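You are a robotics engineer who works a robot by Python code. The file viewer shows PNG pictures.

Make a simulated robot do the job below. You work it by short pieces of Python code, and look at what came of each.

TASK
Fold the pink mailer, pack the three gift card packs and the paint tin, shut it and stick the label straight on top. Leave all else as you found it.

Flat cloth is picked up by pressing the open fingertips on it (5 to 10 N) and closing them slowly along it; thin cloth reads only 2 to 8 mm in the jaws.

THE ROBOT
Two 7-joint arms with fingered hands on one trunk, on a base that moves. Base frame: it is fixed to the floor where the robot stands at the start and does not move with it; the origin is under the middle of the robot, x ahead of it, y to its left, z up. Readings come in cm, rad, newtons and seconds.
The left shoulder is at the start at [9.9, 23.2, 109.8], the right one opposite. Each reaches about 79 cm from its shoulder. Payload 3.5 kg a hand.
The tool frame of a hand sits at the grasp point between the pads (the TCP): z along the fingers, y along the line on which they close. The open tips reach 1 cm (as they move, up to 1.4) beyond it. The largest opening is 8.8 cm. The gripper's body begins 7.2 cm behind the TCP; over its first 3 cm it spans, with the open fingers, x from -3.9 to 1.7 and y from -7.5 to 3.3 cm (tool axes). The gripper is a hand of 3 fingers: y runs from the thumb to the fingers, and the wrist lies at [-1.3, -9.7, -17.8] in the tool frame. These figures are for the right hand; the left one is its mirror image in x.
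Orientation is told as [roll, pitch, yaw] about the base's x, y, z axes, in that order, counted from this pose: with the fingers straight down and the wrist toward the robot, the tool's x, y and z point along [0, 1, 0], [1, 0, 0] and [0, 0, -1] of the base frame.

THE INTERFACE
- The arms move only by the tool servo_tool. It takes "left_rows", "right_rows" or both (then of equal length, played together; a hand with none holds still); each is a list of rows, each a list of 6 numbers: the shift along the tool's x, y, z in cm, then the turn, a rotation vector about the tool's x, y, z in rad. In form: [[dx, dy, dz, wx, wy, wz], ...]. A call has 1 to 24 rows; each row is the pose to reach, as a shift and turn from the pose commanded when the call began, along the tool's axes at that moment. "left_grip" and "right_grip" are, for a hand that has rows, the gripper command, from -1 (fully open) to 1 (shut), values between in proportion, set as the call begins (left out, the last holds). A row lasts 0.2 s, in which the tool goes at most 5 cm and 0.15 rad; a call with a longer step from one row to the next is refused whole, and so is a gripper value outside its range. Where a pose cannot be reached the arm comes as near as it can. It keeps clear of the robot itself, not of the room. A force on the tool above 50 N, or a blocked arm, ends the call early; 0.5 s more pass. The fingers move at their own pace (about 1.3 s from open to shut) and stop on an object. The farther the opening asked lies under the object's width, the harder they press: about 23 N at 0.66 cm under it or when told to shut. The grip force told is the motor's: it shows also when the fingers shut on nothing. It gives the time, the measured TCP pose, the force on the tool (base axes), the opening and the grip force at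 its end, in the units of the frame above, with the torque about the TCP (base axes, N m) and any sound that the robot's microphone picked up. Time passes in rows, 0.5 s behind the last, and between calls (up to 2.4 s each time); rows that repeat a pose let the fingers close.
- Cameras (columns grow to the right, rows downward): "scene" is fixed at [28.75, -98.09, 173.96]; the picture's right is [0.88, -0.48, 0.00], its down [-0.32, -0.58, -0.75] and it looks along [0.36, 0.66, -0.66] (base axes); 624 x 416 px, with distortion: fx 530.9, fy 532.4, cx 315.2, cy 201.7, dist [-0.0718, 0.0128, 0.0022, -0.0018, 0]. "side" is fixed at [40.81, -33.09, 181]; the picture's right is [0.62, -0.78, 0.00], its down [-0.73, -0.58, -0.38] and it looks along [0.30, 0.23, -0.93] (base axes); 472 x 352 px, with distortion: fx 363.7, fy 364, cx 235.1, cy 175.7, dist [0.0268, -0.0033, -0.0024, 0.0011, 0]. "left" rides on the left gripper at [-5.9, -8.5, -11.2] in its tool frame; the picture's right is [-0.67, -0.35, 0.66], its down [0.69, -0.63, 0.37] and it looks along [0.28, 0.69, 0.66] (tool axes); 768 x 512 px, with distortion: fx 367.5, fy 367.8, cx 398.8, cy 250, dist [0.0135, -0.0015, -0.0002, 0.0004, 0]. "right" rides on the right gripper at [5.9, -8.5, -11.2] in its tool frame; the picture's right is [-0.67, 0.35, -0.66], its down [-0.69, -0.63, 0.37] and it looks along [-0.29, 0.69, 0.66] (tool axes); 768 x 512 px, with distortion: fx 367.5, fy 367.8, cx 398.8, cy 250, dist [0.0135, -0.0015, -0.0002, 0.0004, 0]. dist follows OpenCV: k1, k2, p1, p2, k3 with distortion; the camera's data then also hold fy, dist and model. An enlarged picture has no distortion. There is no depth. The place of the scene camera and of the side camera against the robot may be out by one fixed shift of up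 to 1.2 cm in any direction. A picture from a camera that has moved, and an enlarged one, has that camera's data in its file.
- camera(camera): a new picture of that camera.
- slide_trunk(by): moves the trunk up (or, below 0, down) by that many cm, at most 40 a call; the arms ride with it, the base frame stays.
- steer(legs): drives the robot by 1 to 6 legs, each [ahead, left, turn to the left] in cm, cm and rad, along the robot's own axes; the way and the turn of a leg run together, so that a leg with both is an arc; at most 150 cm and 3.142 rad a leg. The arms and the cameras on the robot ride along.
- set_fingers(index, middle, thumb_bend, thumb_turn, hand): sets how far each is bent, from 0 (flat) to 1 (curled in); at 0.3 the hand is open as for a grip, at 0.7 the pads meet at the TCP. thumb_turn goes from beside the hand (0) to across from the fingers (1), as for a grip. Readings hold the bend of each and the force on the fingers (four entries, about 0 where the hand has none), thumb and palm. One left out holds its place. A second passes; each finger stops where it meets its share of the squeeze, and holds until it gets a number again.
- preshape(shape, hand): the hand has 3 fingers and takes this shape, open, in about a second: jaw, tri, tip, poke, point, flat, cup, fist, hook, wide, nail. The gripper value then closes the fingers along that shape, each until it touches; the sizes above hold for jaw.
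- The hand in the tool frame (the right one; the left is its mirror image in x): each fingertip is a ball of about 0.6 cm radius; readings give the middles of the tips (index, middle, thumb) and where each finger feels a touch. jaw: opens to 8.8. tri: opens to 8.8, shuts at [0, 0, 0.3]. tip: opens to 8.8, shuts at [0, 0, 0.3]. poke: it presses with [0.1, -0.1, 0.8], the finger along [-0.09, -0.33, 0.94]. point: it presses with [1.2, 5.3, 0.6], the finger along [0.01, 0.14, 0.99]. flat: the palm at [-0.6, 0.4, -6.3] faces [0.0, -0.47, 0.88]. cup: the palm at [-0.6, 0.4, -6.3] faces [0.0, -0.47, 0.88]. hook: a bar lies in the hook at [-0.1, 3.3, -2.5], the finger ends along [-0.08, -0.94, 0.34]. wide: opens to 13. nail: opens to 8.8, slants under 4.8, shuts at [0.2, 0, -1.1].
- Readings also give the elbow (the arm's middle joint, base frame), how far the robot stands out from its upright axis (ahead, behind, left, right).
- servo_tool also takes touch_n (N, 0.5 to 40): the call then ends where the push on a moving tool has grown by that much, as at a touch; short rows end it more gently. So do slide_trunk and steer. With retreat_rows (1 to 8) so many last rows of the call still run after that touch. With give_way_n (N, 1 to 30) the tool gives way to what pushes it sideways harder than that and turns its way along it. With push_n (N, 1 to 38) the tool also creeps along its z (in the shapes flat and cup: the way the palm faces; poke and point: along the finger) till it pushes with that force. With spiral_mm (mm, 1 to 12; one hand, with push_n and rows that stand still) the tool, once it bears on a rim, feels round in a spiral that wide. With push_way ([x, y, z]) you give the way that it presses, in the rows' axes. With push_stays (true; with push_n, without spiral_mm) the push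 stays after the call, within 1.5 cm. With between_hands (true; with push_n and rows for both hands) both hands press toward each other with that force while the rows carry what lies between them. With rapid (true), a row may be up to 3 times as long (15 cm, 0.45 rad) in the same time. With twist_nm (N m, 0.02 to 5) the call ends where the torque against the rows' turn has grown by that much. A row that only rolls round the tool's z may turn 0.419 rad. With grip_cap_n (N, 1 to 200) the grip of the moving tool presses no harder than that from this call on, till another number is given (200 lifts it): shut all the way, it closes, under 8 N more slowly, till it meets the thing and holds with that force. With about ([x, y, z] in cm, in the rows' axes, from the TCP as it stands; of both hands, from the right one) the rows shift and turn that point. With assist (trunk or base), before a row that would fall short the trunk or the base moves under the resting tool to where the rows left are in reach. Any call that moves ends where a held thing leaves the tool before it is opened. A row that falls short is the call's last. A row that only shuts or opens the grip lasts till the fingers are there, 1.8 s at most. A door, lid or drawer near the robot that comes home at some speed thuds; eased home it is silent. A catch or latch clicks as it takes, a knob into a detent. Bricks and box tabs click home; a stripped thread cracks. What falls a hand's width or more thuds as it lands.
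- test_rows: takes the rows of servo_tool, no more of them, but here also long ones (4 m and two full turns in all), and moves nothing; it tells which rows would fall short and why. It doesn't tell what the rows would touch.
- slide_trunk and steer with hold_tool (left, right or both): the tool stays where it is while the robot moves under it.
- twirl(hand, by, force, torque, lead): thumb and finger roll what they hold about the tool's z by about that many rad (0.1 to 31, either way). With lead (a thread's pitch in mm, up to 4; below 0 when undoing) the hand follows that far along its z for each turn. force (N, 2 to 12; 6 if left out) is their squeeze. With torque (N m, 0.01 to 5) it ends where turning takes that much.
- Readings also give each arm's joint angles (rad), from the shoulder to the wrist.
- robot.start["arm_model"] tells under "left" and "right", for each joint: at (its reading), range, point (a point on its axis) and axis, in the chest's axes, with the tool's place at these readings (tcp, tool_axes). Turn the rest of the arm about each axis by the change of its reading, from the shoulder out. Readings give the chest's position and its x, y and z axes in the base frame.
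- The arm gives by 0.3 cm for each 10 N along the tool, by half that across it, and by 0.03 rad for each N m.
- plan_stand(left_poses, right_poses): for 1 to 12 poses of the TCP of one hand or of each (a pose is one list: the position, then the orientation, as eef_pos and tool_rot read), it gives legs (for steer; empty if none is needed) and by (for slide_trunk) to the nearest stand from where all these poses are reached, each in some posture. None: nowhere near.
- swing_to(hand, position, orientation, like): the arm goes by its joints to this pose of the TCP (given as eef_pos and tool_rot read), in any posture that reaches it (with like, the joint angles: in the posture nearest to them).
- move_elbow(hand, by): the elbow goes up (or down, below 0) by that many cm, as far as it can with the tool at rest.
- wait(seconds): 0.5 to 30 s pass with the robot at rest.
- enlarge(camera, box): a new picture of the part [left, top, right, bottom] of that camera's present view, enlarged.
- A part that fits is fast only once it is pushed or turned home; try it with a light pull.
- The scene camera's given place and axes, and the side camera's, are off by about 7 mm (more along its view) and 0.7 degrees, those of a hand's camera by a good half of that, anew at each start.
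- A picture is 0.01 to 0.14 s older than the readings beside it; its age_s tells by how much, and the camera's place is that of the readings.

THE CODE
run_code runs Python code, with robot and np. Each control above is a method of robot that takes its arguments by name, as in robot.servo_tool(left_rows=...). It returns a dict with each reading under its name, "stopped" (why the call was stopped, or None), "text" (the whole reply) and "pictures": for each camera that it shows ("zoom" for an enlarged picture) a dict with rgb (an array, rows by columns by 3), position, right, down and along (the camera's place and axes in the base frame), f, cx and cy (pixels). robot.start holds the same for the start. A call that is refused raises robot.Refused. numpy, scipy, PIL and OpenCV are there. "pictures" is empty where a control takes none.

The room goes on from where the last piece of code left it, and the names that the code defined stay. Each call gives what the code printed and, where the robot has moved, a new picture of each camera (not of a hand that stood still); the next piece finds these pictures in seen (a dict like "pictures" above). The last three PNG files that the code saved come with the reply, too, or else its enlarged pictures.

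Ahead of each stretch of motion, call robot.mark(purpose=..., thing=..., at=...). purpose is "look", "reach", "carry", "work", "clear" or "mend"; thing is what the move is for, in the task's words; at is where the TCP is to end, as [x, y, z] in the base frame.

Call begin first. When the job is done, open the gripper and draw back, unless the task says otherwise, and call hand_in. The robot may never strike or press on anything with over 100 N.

Request:
begin()

```text
The code runs in /workdir/runs/start0.
t: 0.0
left_eef_pos: [52.82, 1.27, 110.39]
left_tool_rot: [0.001, 0.002, 0.0]
left_force: [-0.1, 0.8, 0.1]
left_wrist_torque: [-0.01, -0.04, -0.02]
left_opening: 8.8
left_grasp_force: 0.2
left_shape: jaw
left_bend: [0.3, 0.3, 0.3, 0.97]
left_finger forces: [0.1, 0.1, 0.1, 0.1, 0.1, 0.0]
left_fingertips: [[-0.59, 4.86, 0.19], [0.86, 4.98, 0.32], [0.01, -5.03, 0.12]]
left_joint angles: [2.025, 0.756, -1.077, 1.705, 2.026, -2.131, 2.079]
left_elbow: [37.6, 29.78, 120.2]
right_eef_pos: [37.82, -39.63, 92.11]
right_tool_rot: [-0.001, 0.003, 0.002]
right_force: [0.5, -0.4, 0.0]
right_wrist_torque: [-0.03, -0.02, -0.02]
right_opening: 8.76
right_grasp_force: 0.1
right_shape: jaw
right_bend: [0.3, 0.3, 0.3, 0.97]
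right_finger forces: [0.1, 0.1, 0.0, 0.0, 0.0, 0.0]
right_fingertips: [[0.48, 4.92, 0.17], [-0.93, 5.04, 0.27], [-0.05, -4.97, 0.11]]
right_joint angles: [0.396, 2.564, -0.73, 2.431, 0.878, -0.143, 1.529]
right_elbow: [8.83, -42.26, 131.66]
trunk travel left (down, up): [-16.4, 29.0]
robot x, y, heading: [0.38, -0.24, -0.002]
stands out: [59.2, 23.2, 35.7, 49.7]
chest position: [3.96, -0.15, 108.27]
chest axes: [[0.9747, 0.0002, -0.2236], [0.0, 1.0, 0.0011], [0.2236, -0.0011, 0.9747]]
at 0 s; pictures: scene, right, left, side
```

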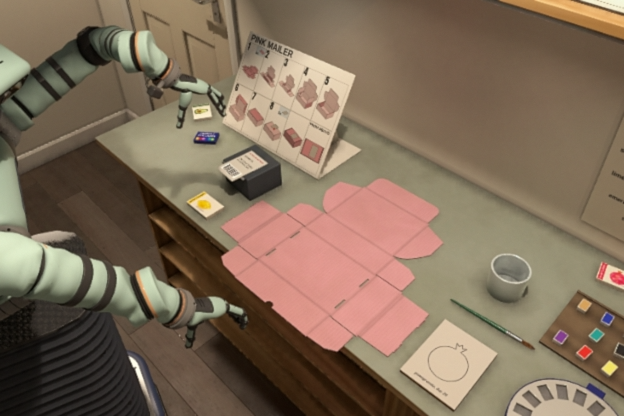

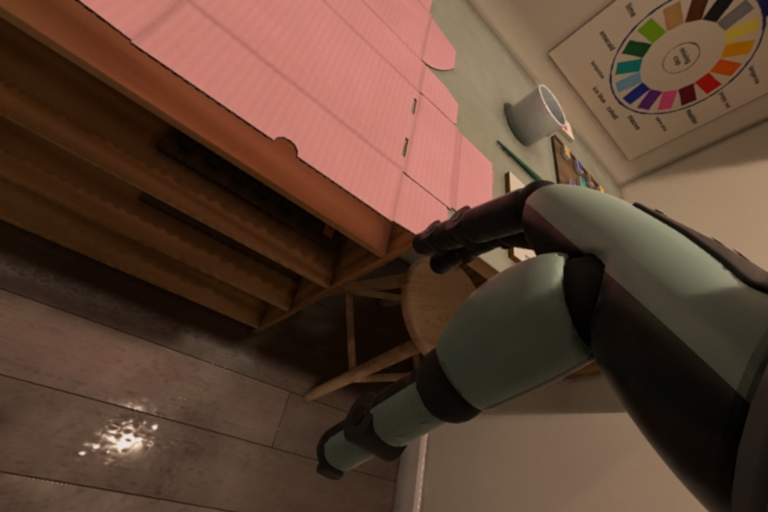

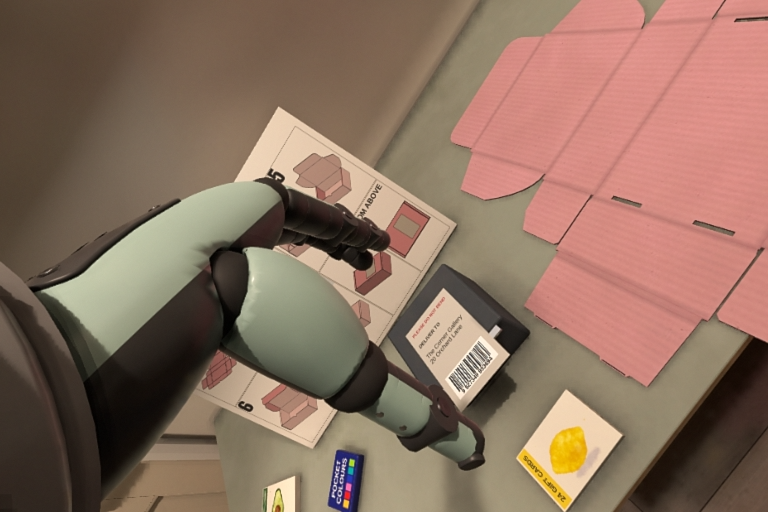

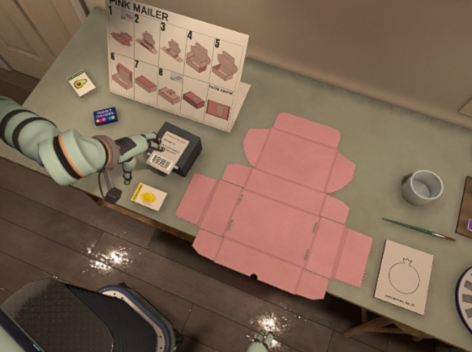

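```python
print(robot.start.keys())
for k,v in robot.start['pictures'].items():
    print(k,{a:(b if a!='rgb' else b.shape) for a,b in v.items()})
print(robot.start['arm_model'])
r=robot.enlarge(camera='side',box=[100,0,260,135])
r=robot.enlarge(camera='scene',box=[215,25,365,185])
```

```text
dict_keys(['stopped', 'text', 't', 'left_eef_pos', 'left_tool_rot', 'left_force', 'left_wrist_torque', 'left_opening', 'left_grasp_force', 'left_shape', 'left_bend', 'left_finger forces', 'left_fingertips', 'left_joint angles', 'left_elbow', 'right_eef_pos', 'right_tool_rot', 'right_force', 'right_wrist_torque', 'right_opening', 'right_grasp_force', 'right_shape', 'right_bend', 'right_finger forces', 'right_fingertips', 'right_joint angles', 'right_elbow', 'trunk travel left (down, up)', 'robot x, y, heading', 'stands out', 'chest position', 'chest axes', 'pictures', 'arm_model'])
scene {'position': array([ 28.75, -98.09, 173.96]), 'right': array([ 0.8781, -0.4785,  0.    ]), 'down': array([-0.3151, -0.5782, -0.7526]), 'along': array([ 0.3601,  0.6608, -0.6585]), 'f': 530.9, 'cx': 315.2, 'cy': 201.7, 'fy': 532.4, 'dist': array([-0.0718,  0.0128,  0.0022, -0.0018,  0.    ]), 'model': 'radial', 'age_s': 0.071, 'rgb': (416, 624, 3)}
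right {'position': array([ 29.26, -33.75, 103.46]), 'right': array([ 0.3522, -0.6688,  0.6547]), 'down': array([-0.6283, -0.6874, -0.3643]), 'along': array([ 0.6937, -0.283 , -0.6623]), 'f': 367.5, 'cx': 398.8, 'cy': 250.0, 'fy': 367.8, 'dist': array([ 0.0135, -0.0015, -0.0002,  0.0004,  0.    ]), 'model': 'radial', 'age_s': 0.055, 'rgb': (512, 768, 3)}
left {'position': array([ 44.33,  -4.77, 121.72]), 'right': array([-0.3483, -0.6691, -0.6566]), 'down': array([-0.6303,  0.6856, -0.3643]), 'along': array([ 0.6939,  0.287 , -0.6605]), 'f': 367.5, 'cx': 398.8, 'cy': 250.0, 'fy': 367.8, 'dist': array([ 0.0135, -0.0015, -0.0002,  0.0004,  0.    ]), 'model': 'radial', 'age_s': 0.046, 'rgb': (512, 768, 3)}
side {'position': array([ 40.81, -33.09, 181.  ]), 'right': array([ 0.621 , -0.7838,  0.    ]), 'down': array([-0.726 , -0.5752, -0.3769]), 'along': array([ 0.2954,  0.234 , -0.9263]), 'f': 363.7, 'cx': 235.1, 'cy': 175.7, 'fy': 364.0, 'dist': array([ 0.0268, -0.0033, -0.0024,  0.0011,  0.    ]), 'model': 'radial', 'age_s': 0.051, 'rgb': (352, 472, 3)}
{'left': {'at': [2.02528, 0.75643, -1.076, 1.70571, 2.02668, -2.1307, 2.07904], 'range': [[-1.15192, 2.96706], [-0.40143, 2.56563], [-2.56563, 2.56563], [0.03491, 2.51327], [-2.86234, 2.86234], [-2.86234, 2.86234], [-3.00197, 3.00197]], 'point': [[3.64, 17.42, 0.04], [5.42, 23.31, 2.78], [12.69, 26.07, 7.38], [30.06, 29.81, 19.08], [32.68, 21.51, 23.11], [33.25, 2.78, 28.3], [37.47, 2.78, 24.76]], 'axis': [[0.0007, -0.9557, -0.2945], [-0.4417, -0.2645, 0.8573], [-0.805, -0.305, -0.5089], [0.5768, -0.2017, -0.7916], [-0.0293, 0.9633, -0.2667], [-0.8693, 0.4211, -0.2591], [-0.7664, 0.0009, 0.6423]], 'slides': [False, False, False, False, False, False, False], 'tcp': [46.7, 1.49, 13.16], 'tool_axes': [[0.0, 1.0, -0.0013], [0.9742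, 0.0003, 0.2255], [0.2255, -0.0013, -0.9742]]}, 'right': {'at': [0.39619, 2.56406, -0.73025, 2.43089, 0.87773, -0.14294, 1.52838], 'range': [[-1.15192, 2.96706], [-0.40143, 2.56563], [-2.56563, 2.56563], [0.03491, 2.51327], [-2.86234, 2.86234], [-2.86234, 2.86234], [-3.00197, 3.00197]], 'point': [[3.63, -17.18, 0.08], [4.39, -23.88, 0.24], [2.14, -28.93, 7.38], [-0.56, -42.06, 23.9], [7.92, -43.01, 19.51], [22.82, -40.63, 7.26], [27.04, -40.63, 3.73]], 'axis': [[-0.0012, -0.955, 0.2965], [-0.9214, -0.1142, -0.3715], [-0.2493, -0.5597, 0.7903], [0.3924, 0.6877, 0.6108], [0.7666, 0.1225, -0.6304], [0.9391, -0.0349, 0.3418], [0.7664, -0.0006, -0.6424]], 'slides': [False, False, False, False, False, False, False], 'tcp': [36.27, -39.38, -7.88], 'tool_axes': [[-0.0011, 1.0, -0.0022], [0.9743, 0.0016, 0.2254], [0.2254, -0.0019, -0.9743]]}}
at 0 s; pictures: 002_zoom.png, 003_zoom.png
```

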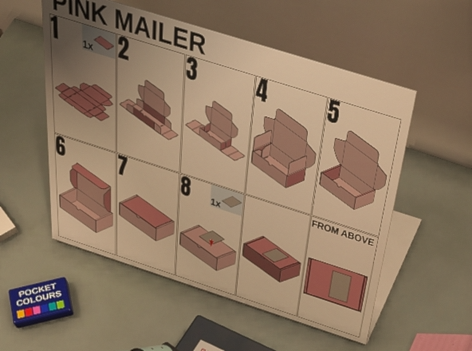

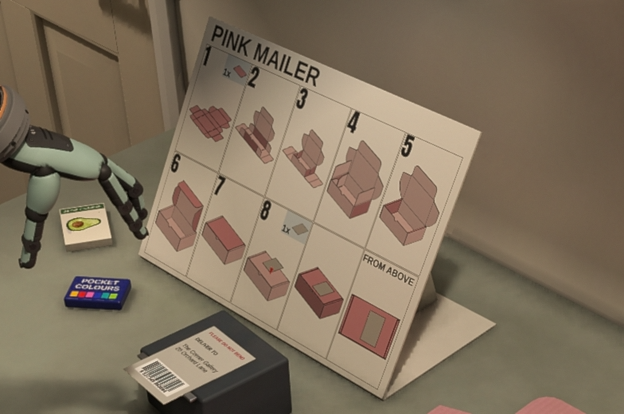

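```python
from PIL import Image
def zoom(cam,box,name=None):
    r=robot.enlarge(camera=cam,box=box)
    p=r['pictures']['zoom']
    return p
ims=[]
for b in ([238,40,292,94],[265,55,319,109],[290,68,344,122]):
    ims.append(zoom('scene',b))
```

```text
at 0 s; pictures: 004_zoom.png, 005_zoom.png, 006_zoom.png
```

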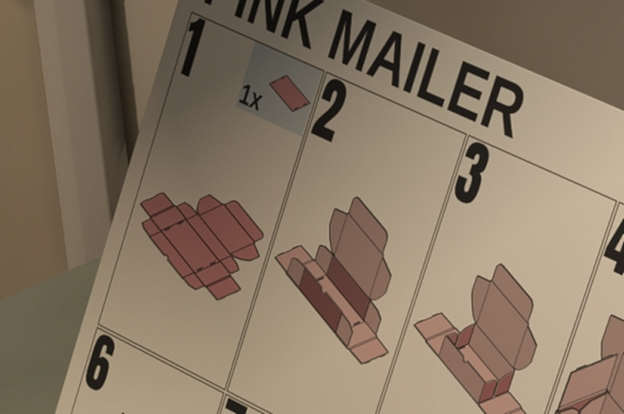

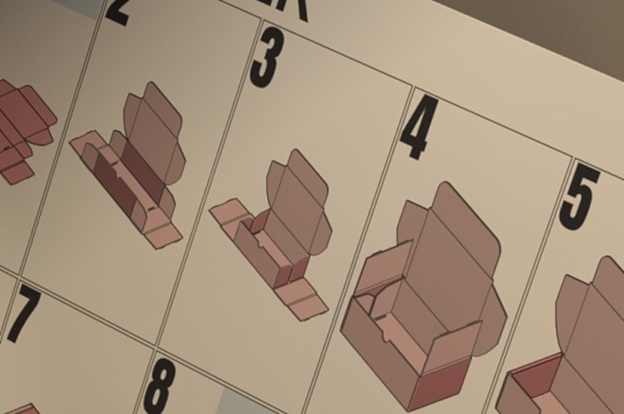

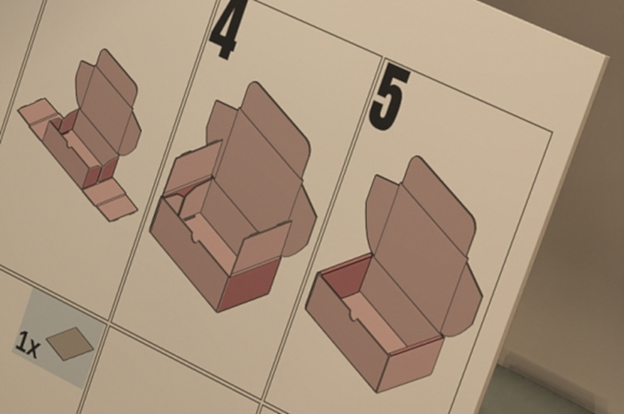

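```python
for b in ([110,15,180,70],[170,30,240,85],[108,60,178,115]):
    ims.append(zoom('side',b))
```

```text
at 0 s; pictures: 007_zoom.png, 008_zoom.png, 009_zoom.png
```

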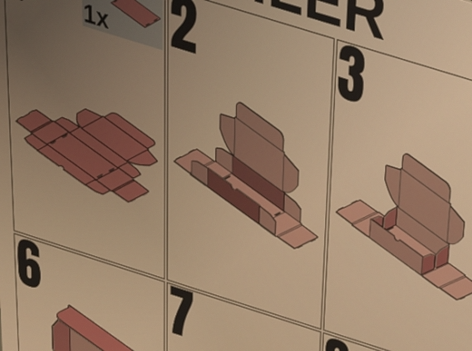

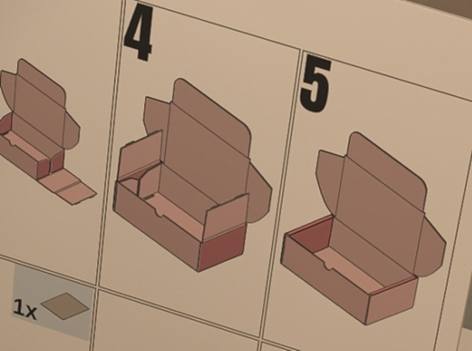

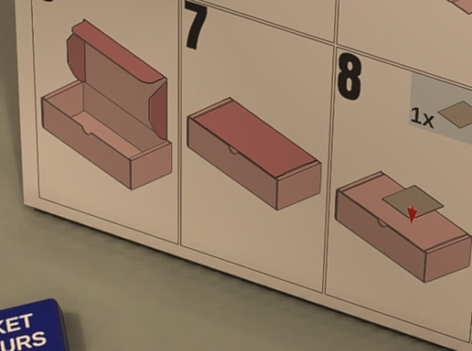

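```python
for b in ([160,65,240,125],[165,105,385,305]):
    ims.append(zoom('side',b))
ims.append(zoom('scene',[210,170,460,360]))
```

```text
at 0 s; pictures: 010_zoom.png, 011_zoom.png, 012_zoom.png
```

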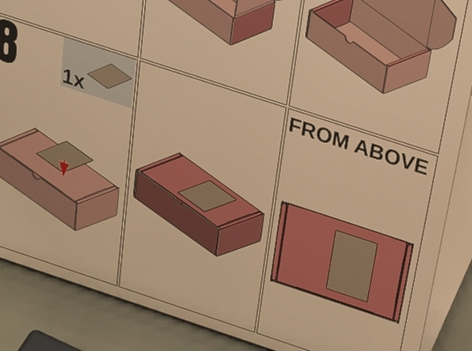

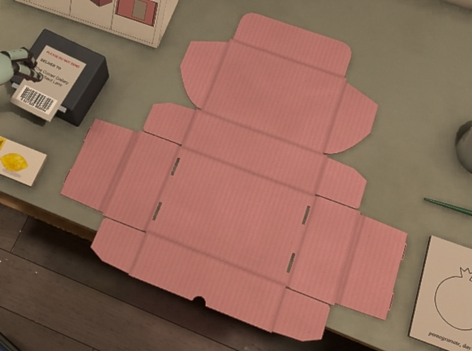

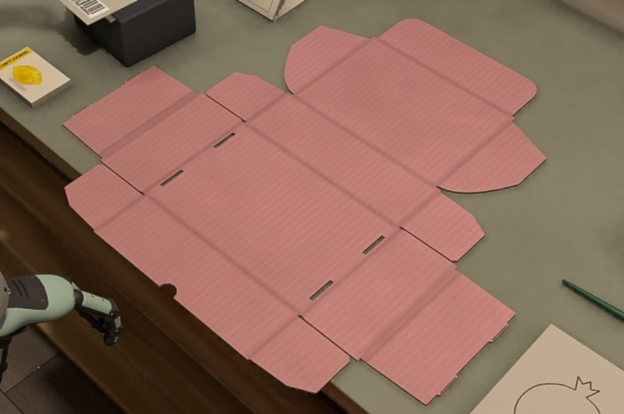

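```python
ims.append(zoom('scene',[170,95,300,230]))
ims.append(zoom('scene',[440,230,624,416]))
ims.append(zoom('side',[50,60,210,220]))
```

```text
at 0 s; pictures: 013_zoom.png, 014_zoom.png, 015_zoom.png
```

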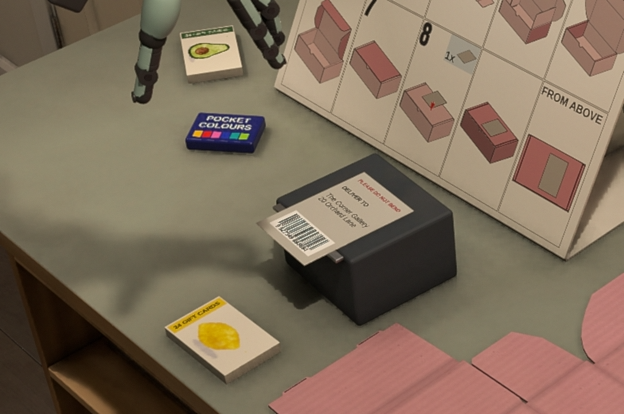

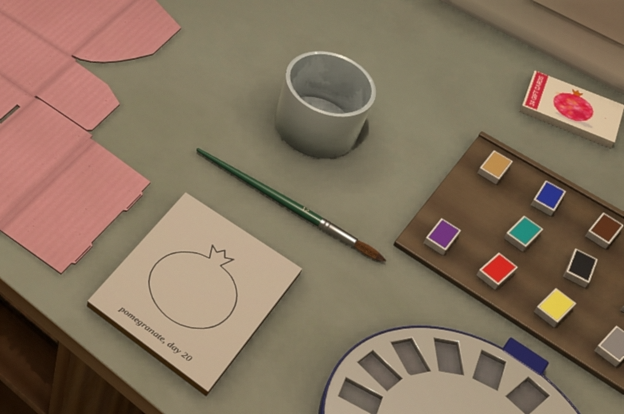

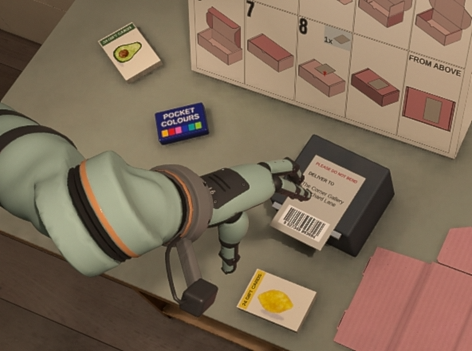

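```python
import cv2, pickle, os
from scipy.spatial.transform import Rotation as Rot
from scipy.optimize import least_squares
np.set_printoptions(precision=2,suppress=True,linewidth=150)
def Kmat(p): return np.array([[p['f'],0,p['cx']],[0,p.get('fy',p['f']),p['cy']],[0,0,1.]])
def Rcam(p): return np.array([p['right'],p['down'],p['along']],float)
def ray(p,u,v):
    d=p.get('dist',None)
    if d is None: d=np.zeros(5)
    x=cv2.undistortPoints(np.array([[[u,v]]],float),Kmat(p),np.array(d,float))[0,0]
    r=Rcam(p).T@np.array([x[0],x[1],1.]); return r/np.linalg.norm(r)
def onz(p,u,v,z):
    r=ray(p,u,v); o=np.array(p['position']); return o+r*(z-o[2])/r[2]
def proj(p,X):
    X=np.atleast_2d(np.array(X,float)); Xc=(X-np.array(p['position']))@Rcam(p).T
    d=p.get('dist',None)
    if d is None: d=np.zeros(5)
    uv,_=cv2.projectPoints(Xc.reshape(-1,1,3),np.zeros(3),np.zeros(3),Kmat(p),np.array(d,float))
    return uv.reshape(-1,2)
def tri(obs):
    A=np.zeros((3,3));b=np.zeros(3)
    for p,u,v in obs:
        r=ray(p,u,v);M=np.eye(3)-np.outer(r,r);A+=M;b+=M@np.array(p['position'])
    X=np.linalg.solve(A,b)
    return X,[float(np.round(np.linalg.norm(np.cross(X-np.array(p['position']),ray(p,u,v))),2)) for p,u,v in obs]
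S0=robot.start['pictures']
print({a:(b if a!='rgb' else b.shape) for a,b in ims[7].items()})
def ortho(p,z,x0,x1,y0,y1,s=15):
    # up = +x, left=+y
    xs=np.arange(x1,x0,-1/s); ys=np.arange(y1,y0,-1/s)
    Y,X=np.meshgrid(ys,xs)
    P=np.stack([X.ravel(),Y.ravel(),np.full(X.size,z)],1)
    uv=proj(p,P).reshape(X.shape+(2,)).astype(np.float32)
    return cv2.remap(p['rgb'],uv[...,0],uv[...,1],cv2.INTER_CUBIC)
# slots
zs=ims[7]; zc=ims[8]
for a,b in [((175,166),(224,140)),((157,211),(172,178)),((306,215),(373,244)),((291,262),(321,290))]:
    print(tri([(zs,*a),(zc,*b)]))
print(tri([(zs,175,166),(zc,224,140),(S0['left'],626,201)]))
print(tri([(zs,157,211),(zc,172,178),(S0['left'],714,228)]))
print(tri([(zs,306,215),(zc,373,244),(S0['right'],414,106)]))
print(tri([(zs,291,262),(zc,321,290),(S0['right'],405,147)]))
```

```text
{'position': array([ 40.81, -33.09, 181.  ]), 'right': array([ 0.62, -0.78,  0.  ]), 'down': array([-0.73, -0.58, -0.38]), 'along': array([ 0.3 ,  0.23, -0.93]), 'f': 639.6, 'cx': 166.5, 'cy': 123.7, 'age_s': 0.051, 'rgb': (351, 472, 3)}
(array([ 68.23, -13.84,  81.64]), [0.71, 0.71])
(array([ 60.56, -16.22,  81.49]), [0.72, 0.72])
(array([ 74.63, -35.19,  81.99]), [0.75, 0.75])
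(array([ 67.07, -37.49,  81.68]), [0.71, 0.71])
(array([ 68.08, -13.51,  80.71]), [0.31, 1.18, 0.88])
(array([ 60.27, -15.92,  80.72]), [0.27, 1.22, 0.96])
(array([ 74.94, -35.17,  80.56]), [0.58, 1.21, 0.86])
(array([ 67.21, -37.54,  80.41]), [0.52, 1.17, 0.87])
at 0 s; pictures: none, as the robot has not moved
```

```python
def hires(cam,box,n=(2,2)):
    l,t,r,b=box; out=[]
    w=(r-l)/n[0];h=(b-t)/n[1]
    for i in range(n[0]):
        for j in range(n[1]):
            bb=[int(max(0,l+i*w-3)),int(max(0,t+j*h-3)),int(l+(i+1)*w+3),int(t+(j+1)*h+3)]
            W,H={'scene':(624,416),'side':(472,352),'left':(768,512),'right':(768,512)}[cam]
            bb[2]=min(bb[2],W);bb[3]=min(bb[3],H)
            out.append(zoom(cam,bb))
    return out
def orthoM(ps,z,x0,x1,y0,y1,s=15,grid=5):
    xs=np.arange(x1,x0,-1/s); ys=np.arange(y1,y0,-1/s)
    Y,X=np.meshgrid(ys,xs)
    P=np.stack([X.ravel(),Y.ravel(),np.full(X.size,z)],1)
    out=np.zeros(X.shape+(3,),np.uint8); best=np.full(X.shape,0.)
    for p in ps:
        uv=proj(p,P).reshape(X.shape+(2,)).astype(np.float32)
        H,W=p['rgb'].shape[:2]
        m=np.minimum(np.minimum(uv[...,0],W-1-uv[...,0]),np.minimum(uv[...,1],H-1-uv[...,1]))
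        front=(((P-np.array(p['position']))@np.array(p['along']))>0).reshape(X.shape)
        im=cv2.remap(p['rgb'],uv[...,0],uv[...,1],cv2.INTER_CUBIC)
        k=(m>best)&front; out[k]=im[k]; best[k]=m[k]
    if grid:
        for x in np.arange(np.ceil(x0/grid)*grid,x1,grid):
            v=int(round((x1-x)*s)); cv2.line(out,(0,v),(8,v),(255,255,0),1); cv2.putText(out,f'{x:g}',(10,v+4),0,0.4,(255,255,0),1)
            for y in np.arange(np.ceil(y0/grid)*grid,y1,grid):
                u=int(round((y1-y)*s)); cv2.drawMarker(out,(u,v),(0,255,255),cv2.MARKER_CROSS,5,1)
        for y in np.arange(np.ceil(y0/grid)*grid,y1,grid):
            u=int(round((y1-y)*s)); cv2.putText(out,f'{y:g}',(u-10,12),0,0.4,(255,255,0),1)
    return out
def save(a,n): Image.fromarray(a).save(n)
H_side=hires('side',[165,105,385,305],(3,3))
H_scene=hires('scene',[210,170,460,360],(3,3))
save(orthoM(H_side,80.2,45,105,-62,8,16),'o_side.png')
save(orthoM(H_scene,80.2,45,105,-62,8,16),'o_scene.png')
save(orthoM([S0['left'],S0['right']],80.2,45,105,-62,8,16),'o_hand.png')
```

```text
at 0 s; pictures: o_side.png, o_scene.png, o_hand.png
```

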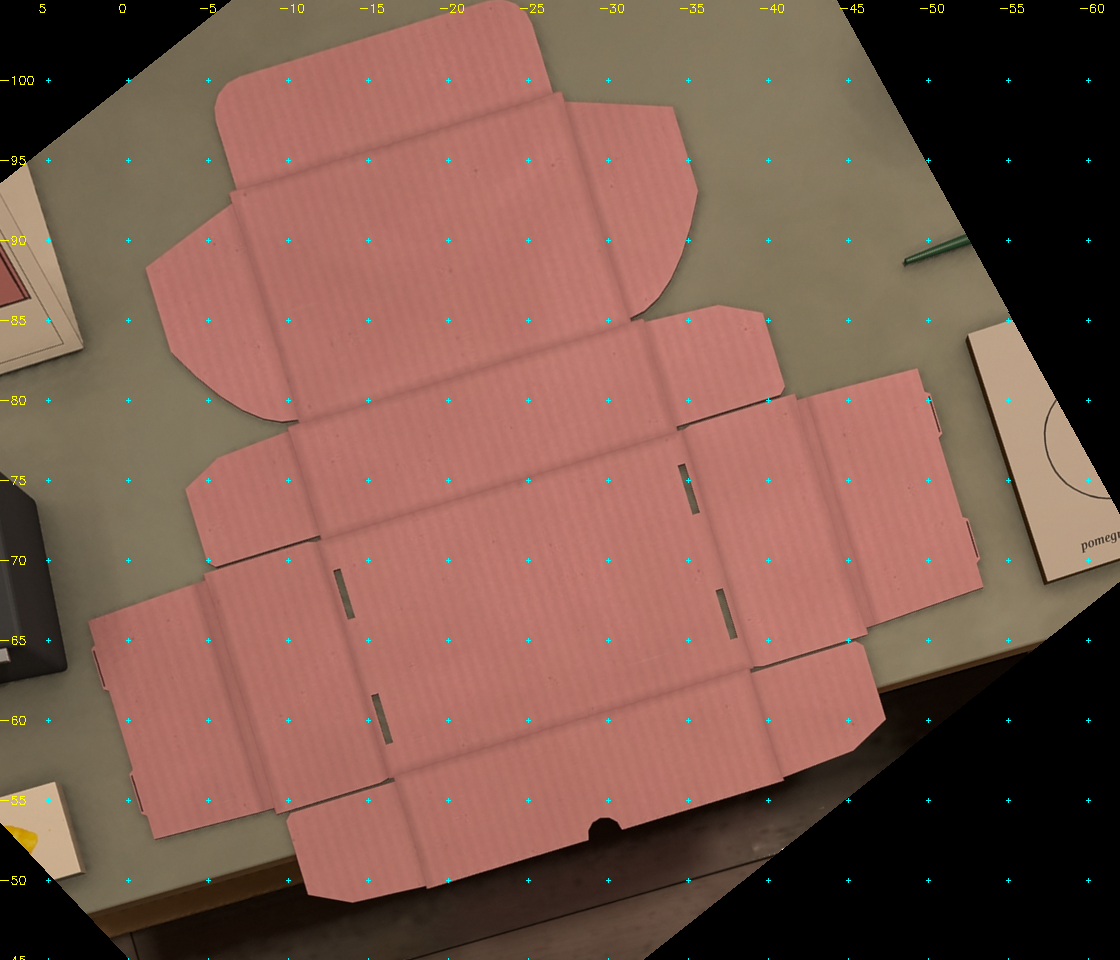

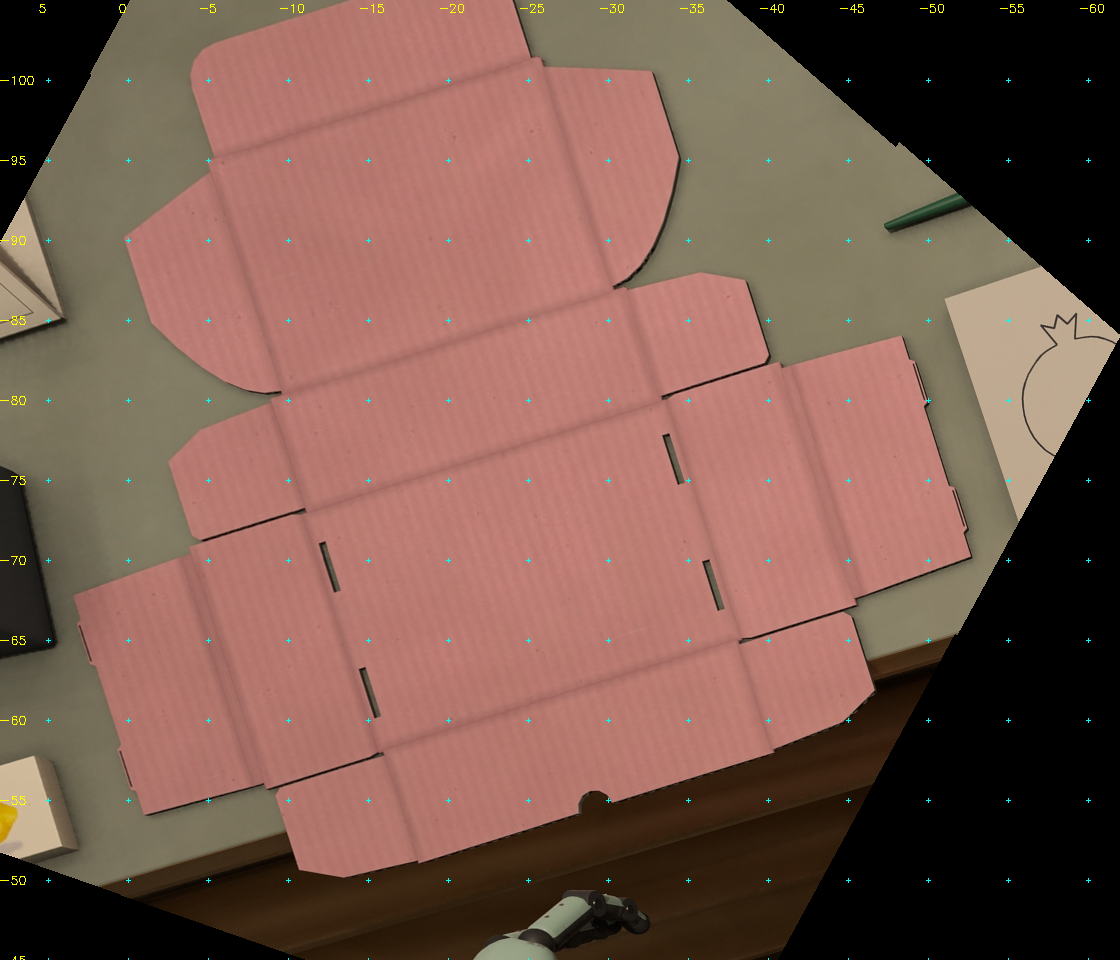

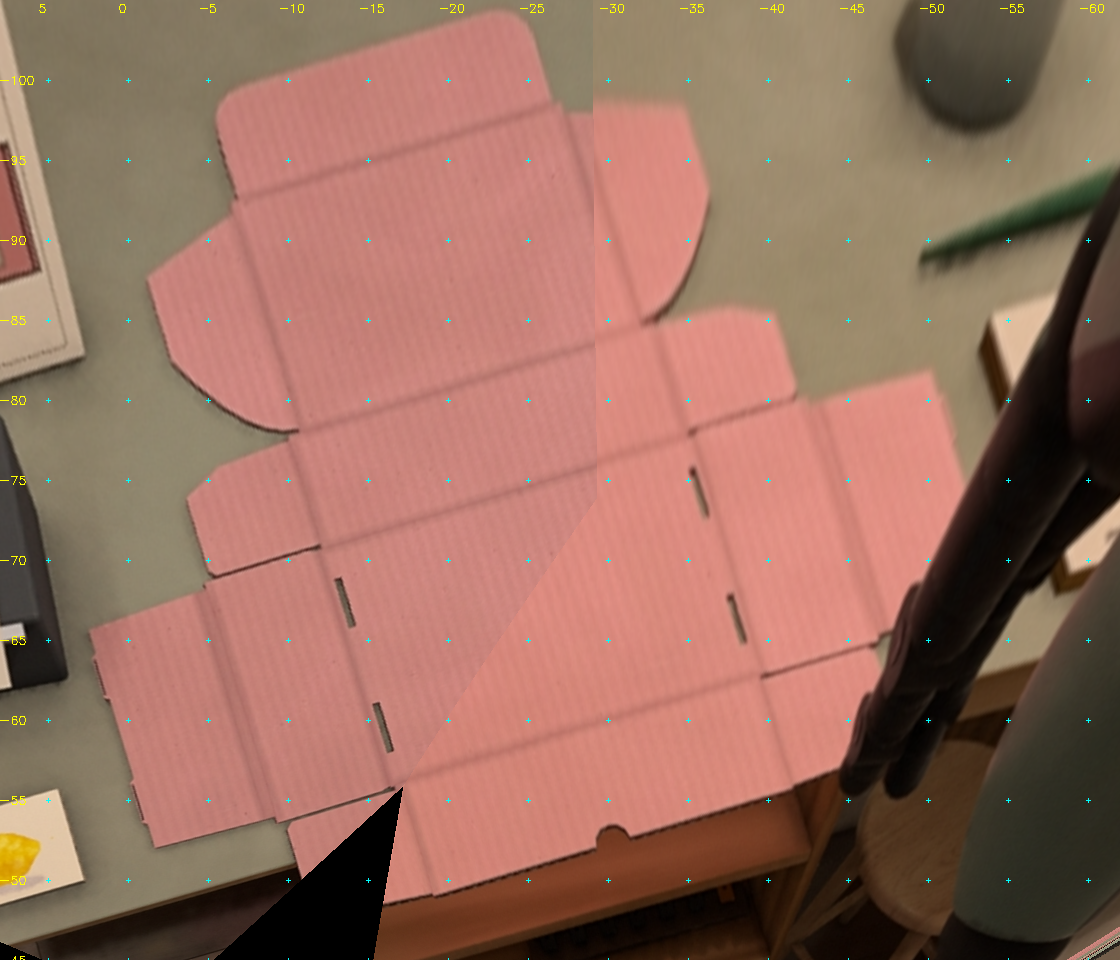

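```python
a=zoom('left',[520,270,700,400])
b=zoom('right',[380,0,560,240])
c=zoom('scene',[375,290,440,360])
```

```text
at 0 s; pictures: 034_zoom.png, 035_zoom.png, 036_zoom.png
```

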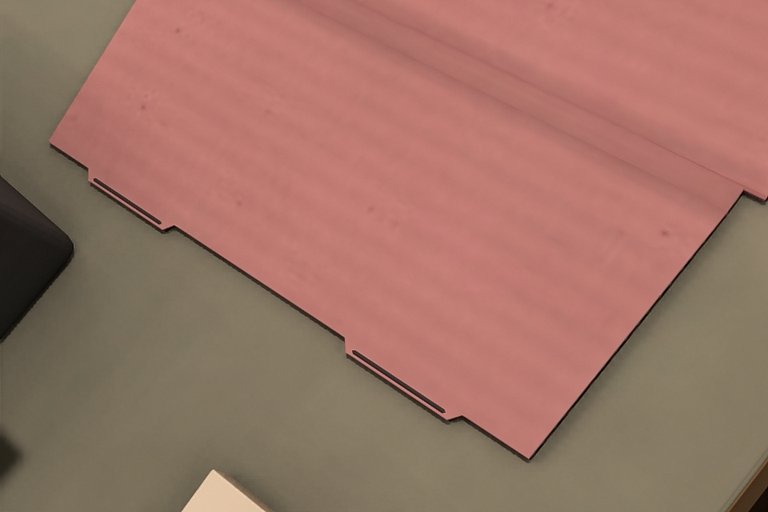

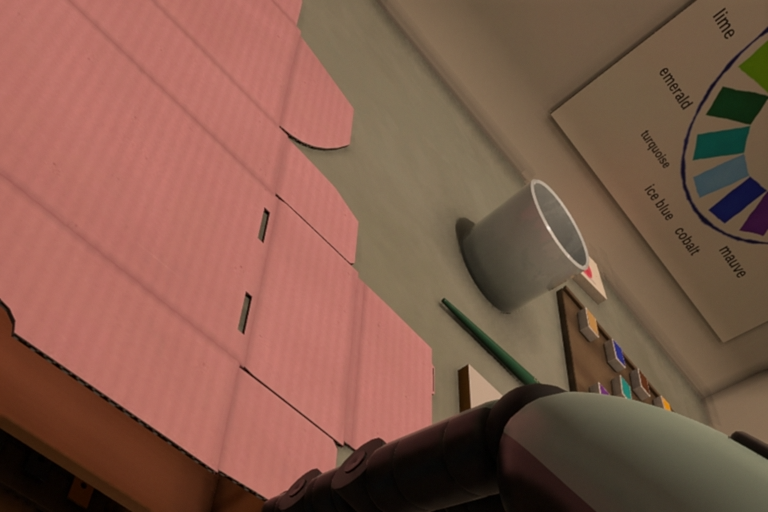

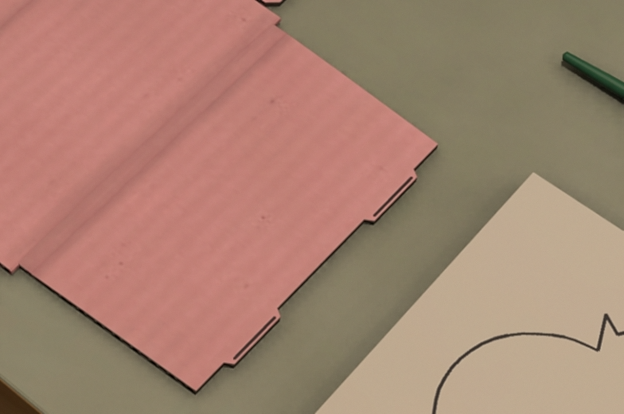

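```python
a=zoom('scene',[125,25,240,135])
b=zoom('left',[370,250,560,480])
c=zoom('scene',[160,270,260,345])
```

```text
at 0 s; pictures: 037_zoom.png, 038_zoom.png, 039_zoom.png
```

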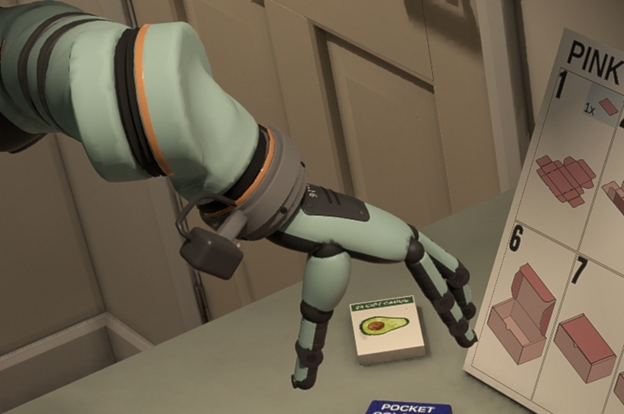

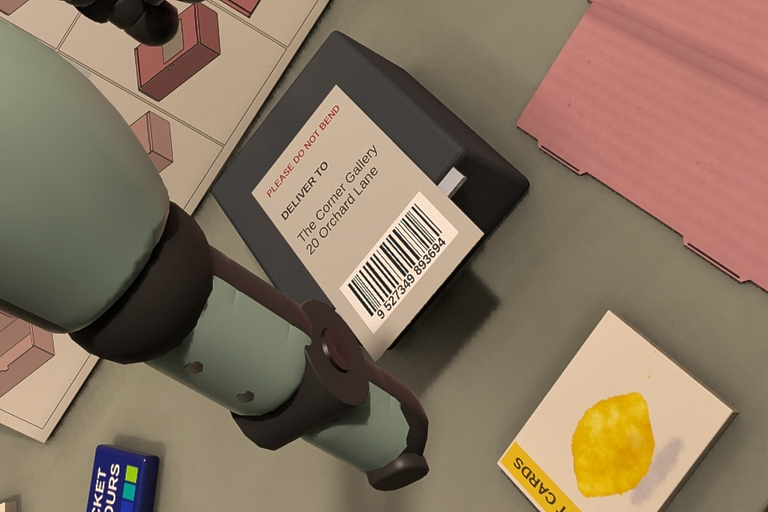

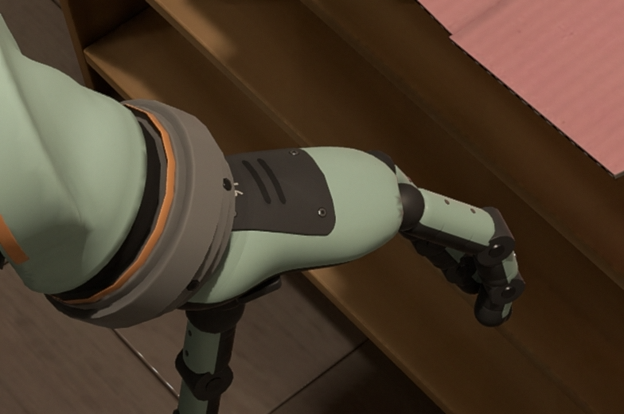

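```python
H_left=hires('left',[440,0,768,400],(2,3))
H_right=hires('right',[40,0,520,250],(3,2))
O={k:orthoM(v,80.2,45,110,-62,8,20,grid=0) for k,v in dict(side=H_side,scene=H_scene,left=H_left,right=H_right).items()}
def o2w(u,v): return np.array([110-v/20,8-u/20,80.2])
def w2o(X): return np.array([(8-X[1])*20,(110-X[0])*20])
pts16=[(343,594),(381,718),(688,489),(726,613),(320,539),(680,428),(753,668),(393,779),(427,888),(783,780),(605,822),(90,621),(155,838),(918,369),(982,588),(146,269),(672,106),(230,192),(562,93),(186,488),(763,313),(298,421),(634,319),(205,574),(277,813),(308,894),(885,718),(795,395)]
def feat(a):
    a=a.astype(np.float32); f=(a[...,0]-a[...,1])/(a.sum(2)+30); return cv2.GaussianBlur(np.clip(f,0.03,0.13),(0,0),1.0)
F={k:feat(v) for k,v in O.items()}
obs=[]
for i,(u,v) in enumerate(pts16):
    X=np.array([105-v/16,8-u/16,80.2]); c=np.round(w2o(X)).astype(int); 
    T=F['side'][c[1]-22:c[1]+23,c[0]-22:c[0]+23]
    obs.append((i,'side',o2w(*c)))
    s=''
    for k,off in (('scene',(-15,-35)),('left',(2,12)),('right',(14,6))):
        cc=c+off; W=F[k][max(0,cc[1]-45):cc[1]+46,max(0,cc[0]-45):cc[0]+46]
        if W.shape!=(91,91) or (O[k][cc[1]-30:cc[1]+30,cc[0]-30:cc[0]+30].sum(2)==0).any(): continue
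        m=cv2.matchTemplate(W,T,cv2.TM_CCOEFF_NORMED); _,mx,_,l=cv2.minMaxLoc(m)
        q=cc+np.array(l)-23
        s+=f' {k}:{mx:.2f} {q-c}'
        if mx>0.8: obs.append((i,k,o2w(*q)))
    print(i,s)
```

```text
0  scene:1.00 [-19 -39] left:1.00 [-1  7]
1  scene:0.99 [-16 -38] left:1.00 [-1  7]
2  scene:1.00 [-17 -34] left:0.99 [ 0 12] right:0.99 [15  9]
3  scene:1.00 [-16 -38] right:0.99 [15 12]
4  scene:0.99 [-18 -34] left:0.97 [ 0 13]
5  scene:0.96 [-20 -38] left:0.96 [-1 13] right:0.00 [ -9 -17]
6  scene:0.98 [-13 -36] right:0.00 [ 15 -17]
7  scene:0.98 [-13 -32]
8  scene:0.52 [-22 -52] right:0.54 [ 37 -16]
9  scene:0.47 [-36 -47] right:0.47 [ 30 -17]
10  scene:0.73 [  1 -56] right:0.51 [ 37 -16]
11  scene:1.00 [-18 -32] left:1.00 [ 1 13]
12  scene:1.00 [-12 -30]
13  scene:1.00 [-19 -40] right:1.00 [18  2]
14 
15  scene:1.00 [-26 -38] left:1.00 [ 1 14]
16  scene:1.00 [-26 -44] right:1.00 [16 -2]
17  scene:1.00 [-26 -39] left:1.00 [ 0 16]
18  scene:1.00 [-27 -43] left:1.00 [-1 16] right:1.00 [15  0]
19  scene:1.00 [-20 -35] left:1.00 [ 1 13]
20  scene:1.00 [-21 -40] right:1.00 [16  1]
21  scene:0.99 [-20 -36] left:0.99 [ 1 13]
22  scene:0.98 [-22 -40] left:0.99 [-2 14] right:0.91 [18  2]
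23  scene:0.99 [-17 -33] left:1.00 [ 1 13]
24  scene:1.00 [-13 -31] left:0.99 [ 1 11]
25  scene:0.53 [-16 -44]
26  scene:0.47 [-20 -39]
27  scene:0.99 [-19 -39] right:0.99 [16  4]
at 0 s; pictures: 049_zoom.png, 050_zoom.png, 051_zoom.png
```

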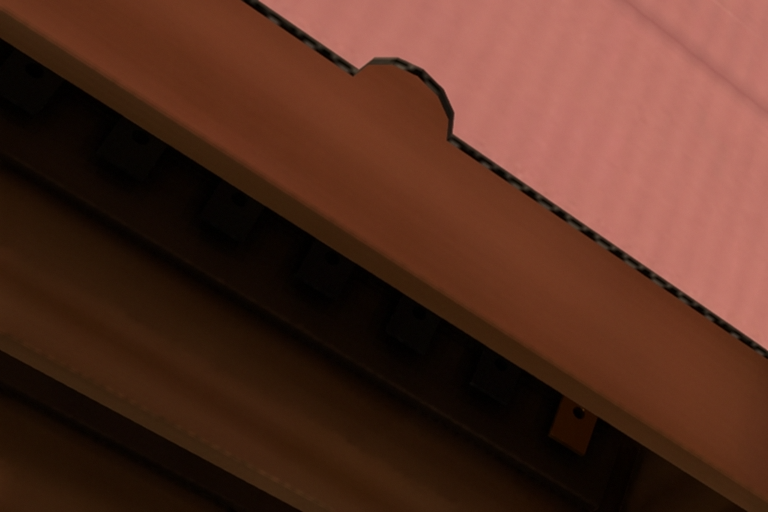

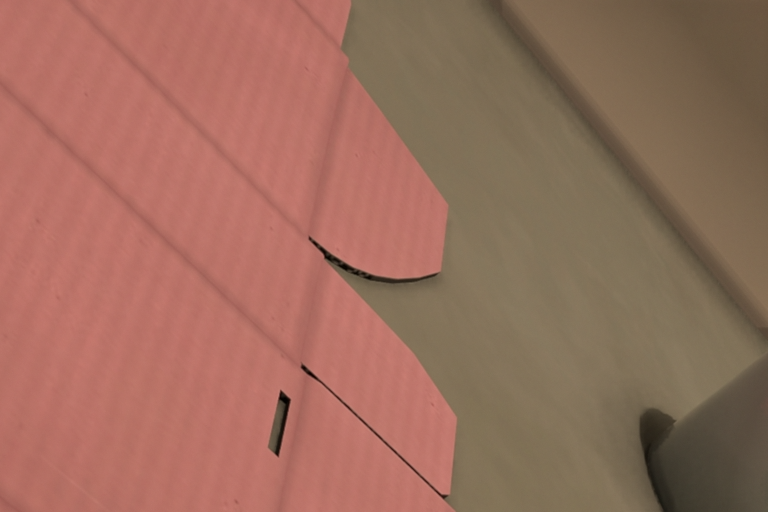

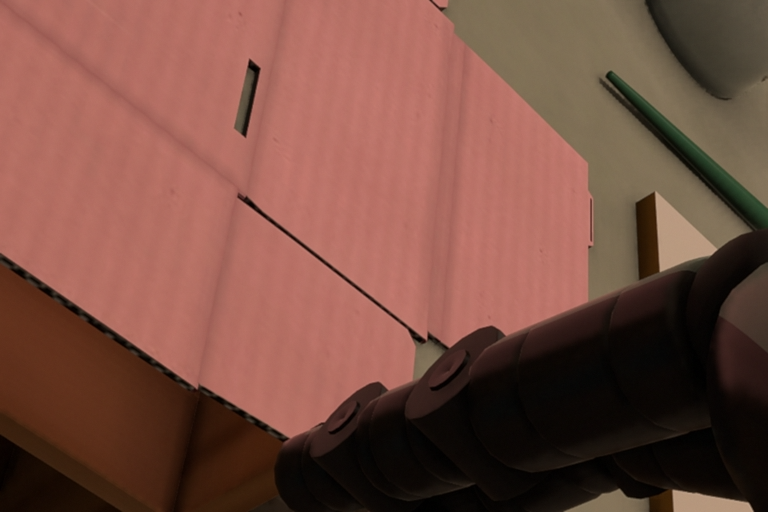

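```python
Zl=zoom('left',[370,250,560,480])
Zs=zoom('side',[135,115,210,185])
Zc=zoom('scene',[210,138,292,205])
```

```text
at 0 s; pictures: 052_zoom.png, 053_zoom.png, 054_zoom.png
```

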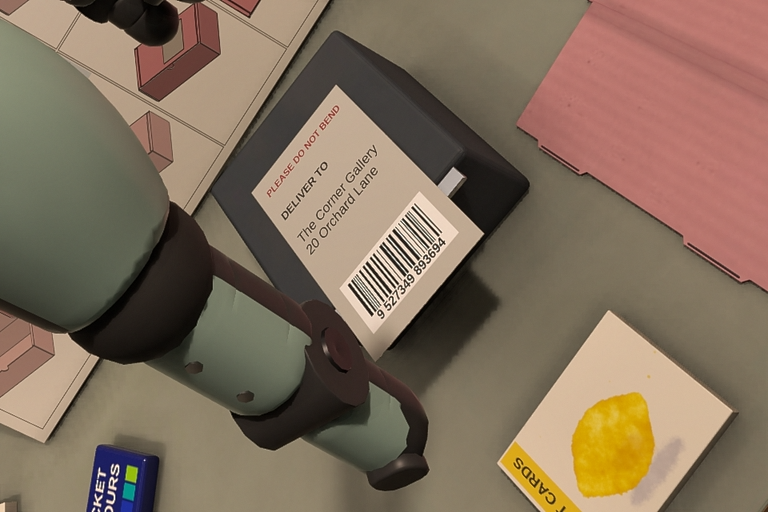

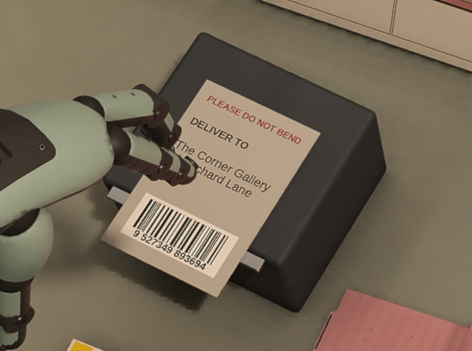

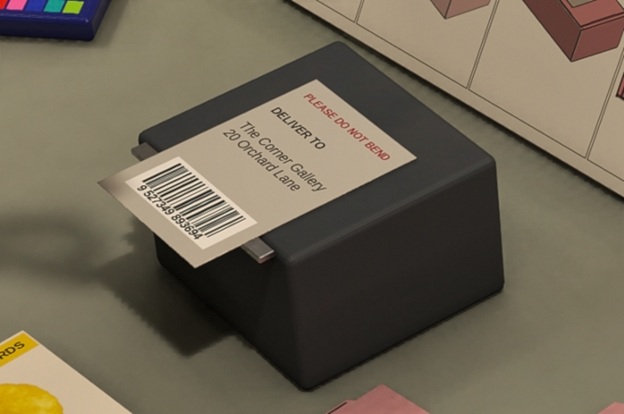

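```python
cams=['side','scene','left','right']
rays=[]  # (id,cam,dir)
for i,k,X in obs:
    d=X-np.array(S0[k]['position']); rays.append((('p',i),k,d/np.linalg.norm(d)))
ext={'lBL':[('left',Zl,252,193),('side',Zs,207,80),('scene',Zc,317,79)],
'lBR':[('left',Zl,337,85),('side',Zs,321,133),('scene',Zc,416,157)],
'lFR':[('left',Zl,484,234),('side',Zs,217,297),('scene',Zc,195,267)],
'lFL':[('side',Zs,101,238),('scene',Zc,97,182)]}
Zcard_side=robot.enlarge(camera='side',box=[100,0,260,135])['pictures']['zoom']
Zcard_scene=robot.enlarge(camera='scene',box=[215,25,365,185])['pictures']['zoom']
ext['cardTR']=[('side',Zcard_side,417,91),('scene',Zcard_scene,481,132),('left',S0['left'],279,107)]
for n,l in ext.items():
    for k,p,u,v in l: rays.append((n,k,ray(p,u,v)))
ids=sorted(set(r[0] for r in rays),key=str)
X0={}
for n in ids:
    if isinstance(n,tuple): X0[n]=[o[2] for o in obs if o[0]==n[1]][0]
    else: X0[n]=tri([(p,u,v) for k,p,u,v in ext[n]])[0]
def unpack(x):
    C={k:(x[6*j:6*j+3],x[6*j+3:6*j+6]) for j,k in enumerate(cams)}
    return C,x[24],x[25:28],{n:x[28+3*j:31+3*j] for j,n in enumerate(ids)}
def res(x):
    C,z0,sh,P=unpack(x); r=[]
    for n,k,d in rays:
        o=np.array(S0[k]['position'])+C[k][0]+(sh if k in('side','scene') else 0)
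        dd=Rot.from_rotvec(C[k][1]).apply(d)
        r+=list(np.cross(P[n]-o,dd)/0.05)
    for n in ids:
        if isinstance(n,tuple): r.append((P[n][2]-z0)/0.03)
    for k in cams:
        s=1 if k in('side','scene') else 0.55
        r+=list(C[k][0]/(0.45*s))+list(C[k][1]/(0.007*s))
    r+=list(sh/0.6)
    return np.array(r)
x0=np.concatenate([np.zeros(24),[80.2],np.zeros(3)]+[X0[n] for n in ids])
sol=least_squares(res,x0,loss='soft_l1')
C,z0,sh,PP=unpack(sol.x)
print('z0',z0,'sh',sh,'cost',sol.cost)
for k in cams: print(k,C[k][0],np.degrees(C[k][1]))
cov=np.linalg.inv(sol.jac.T@sol.jac); print('sd z0',np.sqrt(cov[24,24]),np.sqrt(np.diag(cov)[28:34]))
for n in ids: print(n,PP[n])
```

```text
z0 80.11750671087407 sh [-0.39 -0.32 -0.04] cost 27.8994794923076
side [ 0.18  0.03 -0.1 ] [0.06 0.18 0.07]
scene [-0.57 -0.21  0.07] [ 0.02  0.86 -0.2 ]
left [-0.06 -0.21 -0.03] [ 0.08 -0.07 -0.  ]
right [0.13 0.4  0.04] [0.2  0.31 0.17]
sd z0 0.3359252681512297 [0.3  0.33 0.34 0.27 0.32 0.34]
('p', 0) [ 67.54 -13.59  80.12]
('p', 1) [ 59.75 -15.94  80.12]
('p', 10) [ 53.06 -29.97  80.12]
('p', 11) [65.6   2.21 80.12]
('p', 12) [52.02 -1.9  80.12]
('p', 13) [ 81.36 -49.5   80.12]
('p', 14) [ 67.71 -53.52  80.12]
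('p', 15) [87.58 -1.29 80.12]
('p', 16) [ 97.74 -34.1   80.12]
('p', 17) [92.34 -6.58 80.11]
('p', 18) [ 98.51 -27.23  80.12]
('p', 19) [73.92 -3.8  80.12]
('p', 2) [ 73.82 -35.15  80.11]
('p', 20) [ 84.84 -39.8   80.12]
('p', 21) [ 78.1  -10.81  80.12]
('p', 22) [ 84.45 -31.75  80.12]
('p', 23) [68.51 -5.01 80.11]
('p', 24) [53.64 -9.5  80.12]
('p', 25) [ 48.55 -11.44  80.12]
('p', 26) [ 59.57 -47.44  80.12]
('p', 27) [ 79.72 -41.81  80.12]
('p', 3) [ 66.17 -37.55  80.11]
('p', 4) [ 70.7  -12.18  80.11]
('p', 5) [ 77.65 -34.63  80.12]
('p', 6) [ 62.72 -39.23  80.11]
('p', 7) [ 55.74 -16.73  80.12]
('p', 8) [ 48.96 -18.89  80.12]
('p', 9) [ 55.72 -41.11  80.12]
cardTR [ 97.     7.03 106.46]
lBL [68.68 14.69 87.48]
lBR [70.12  7.19 87.51]
lFL [57.48 12.51 87.47]
lFR [58.93  5.04 87.44]
at 0 s; pictures: 055_zoom.png, 056_zoom.png
```

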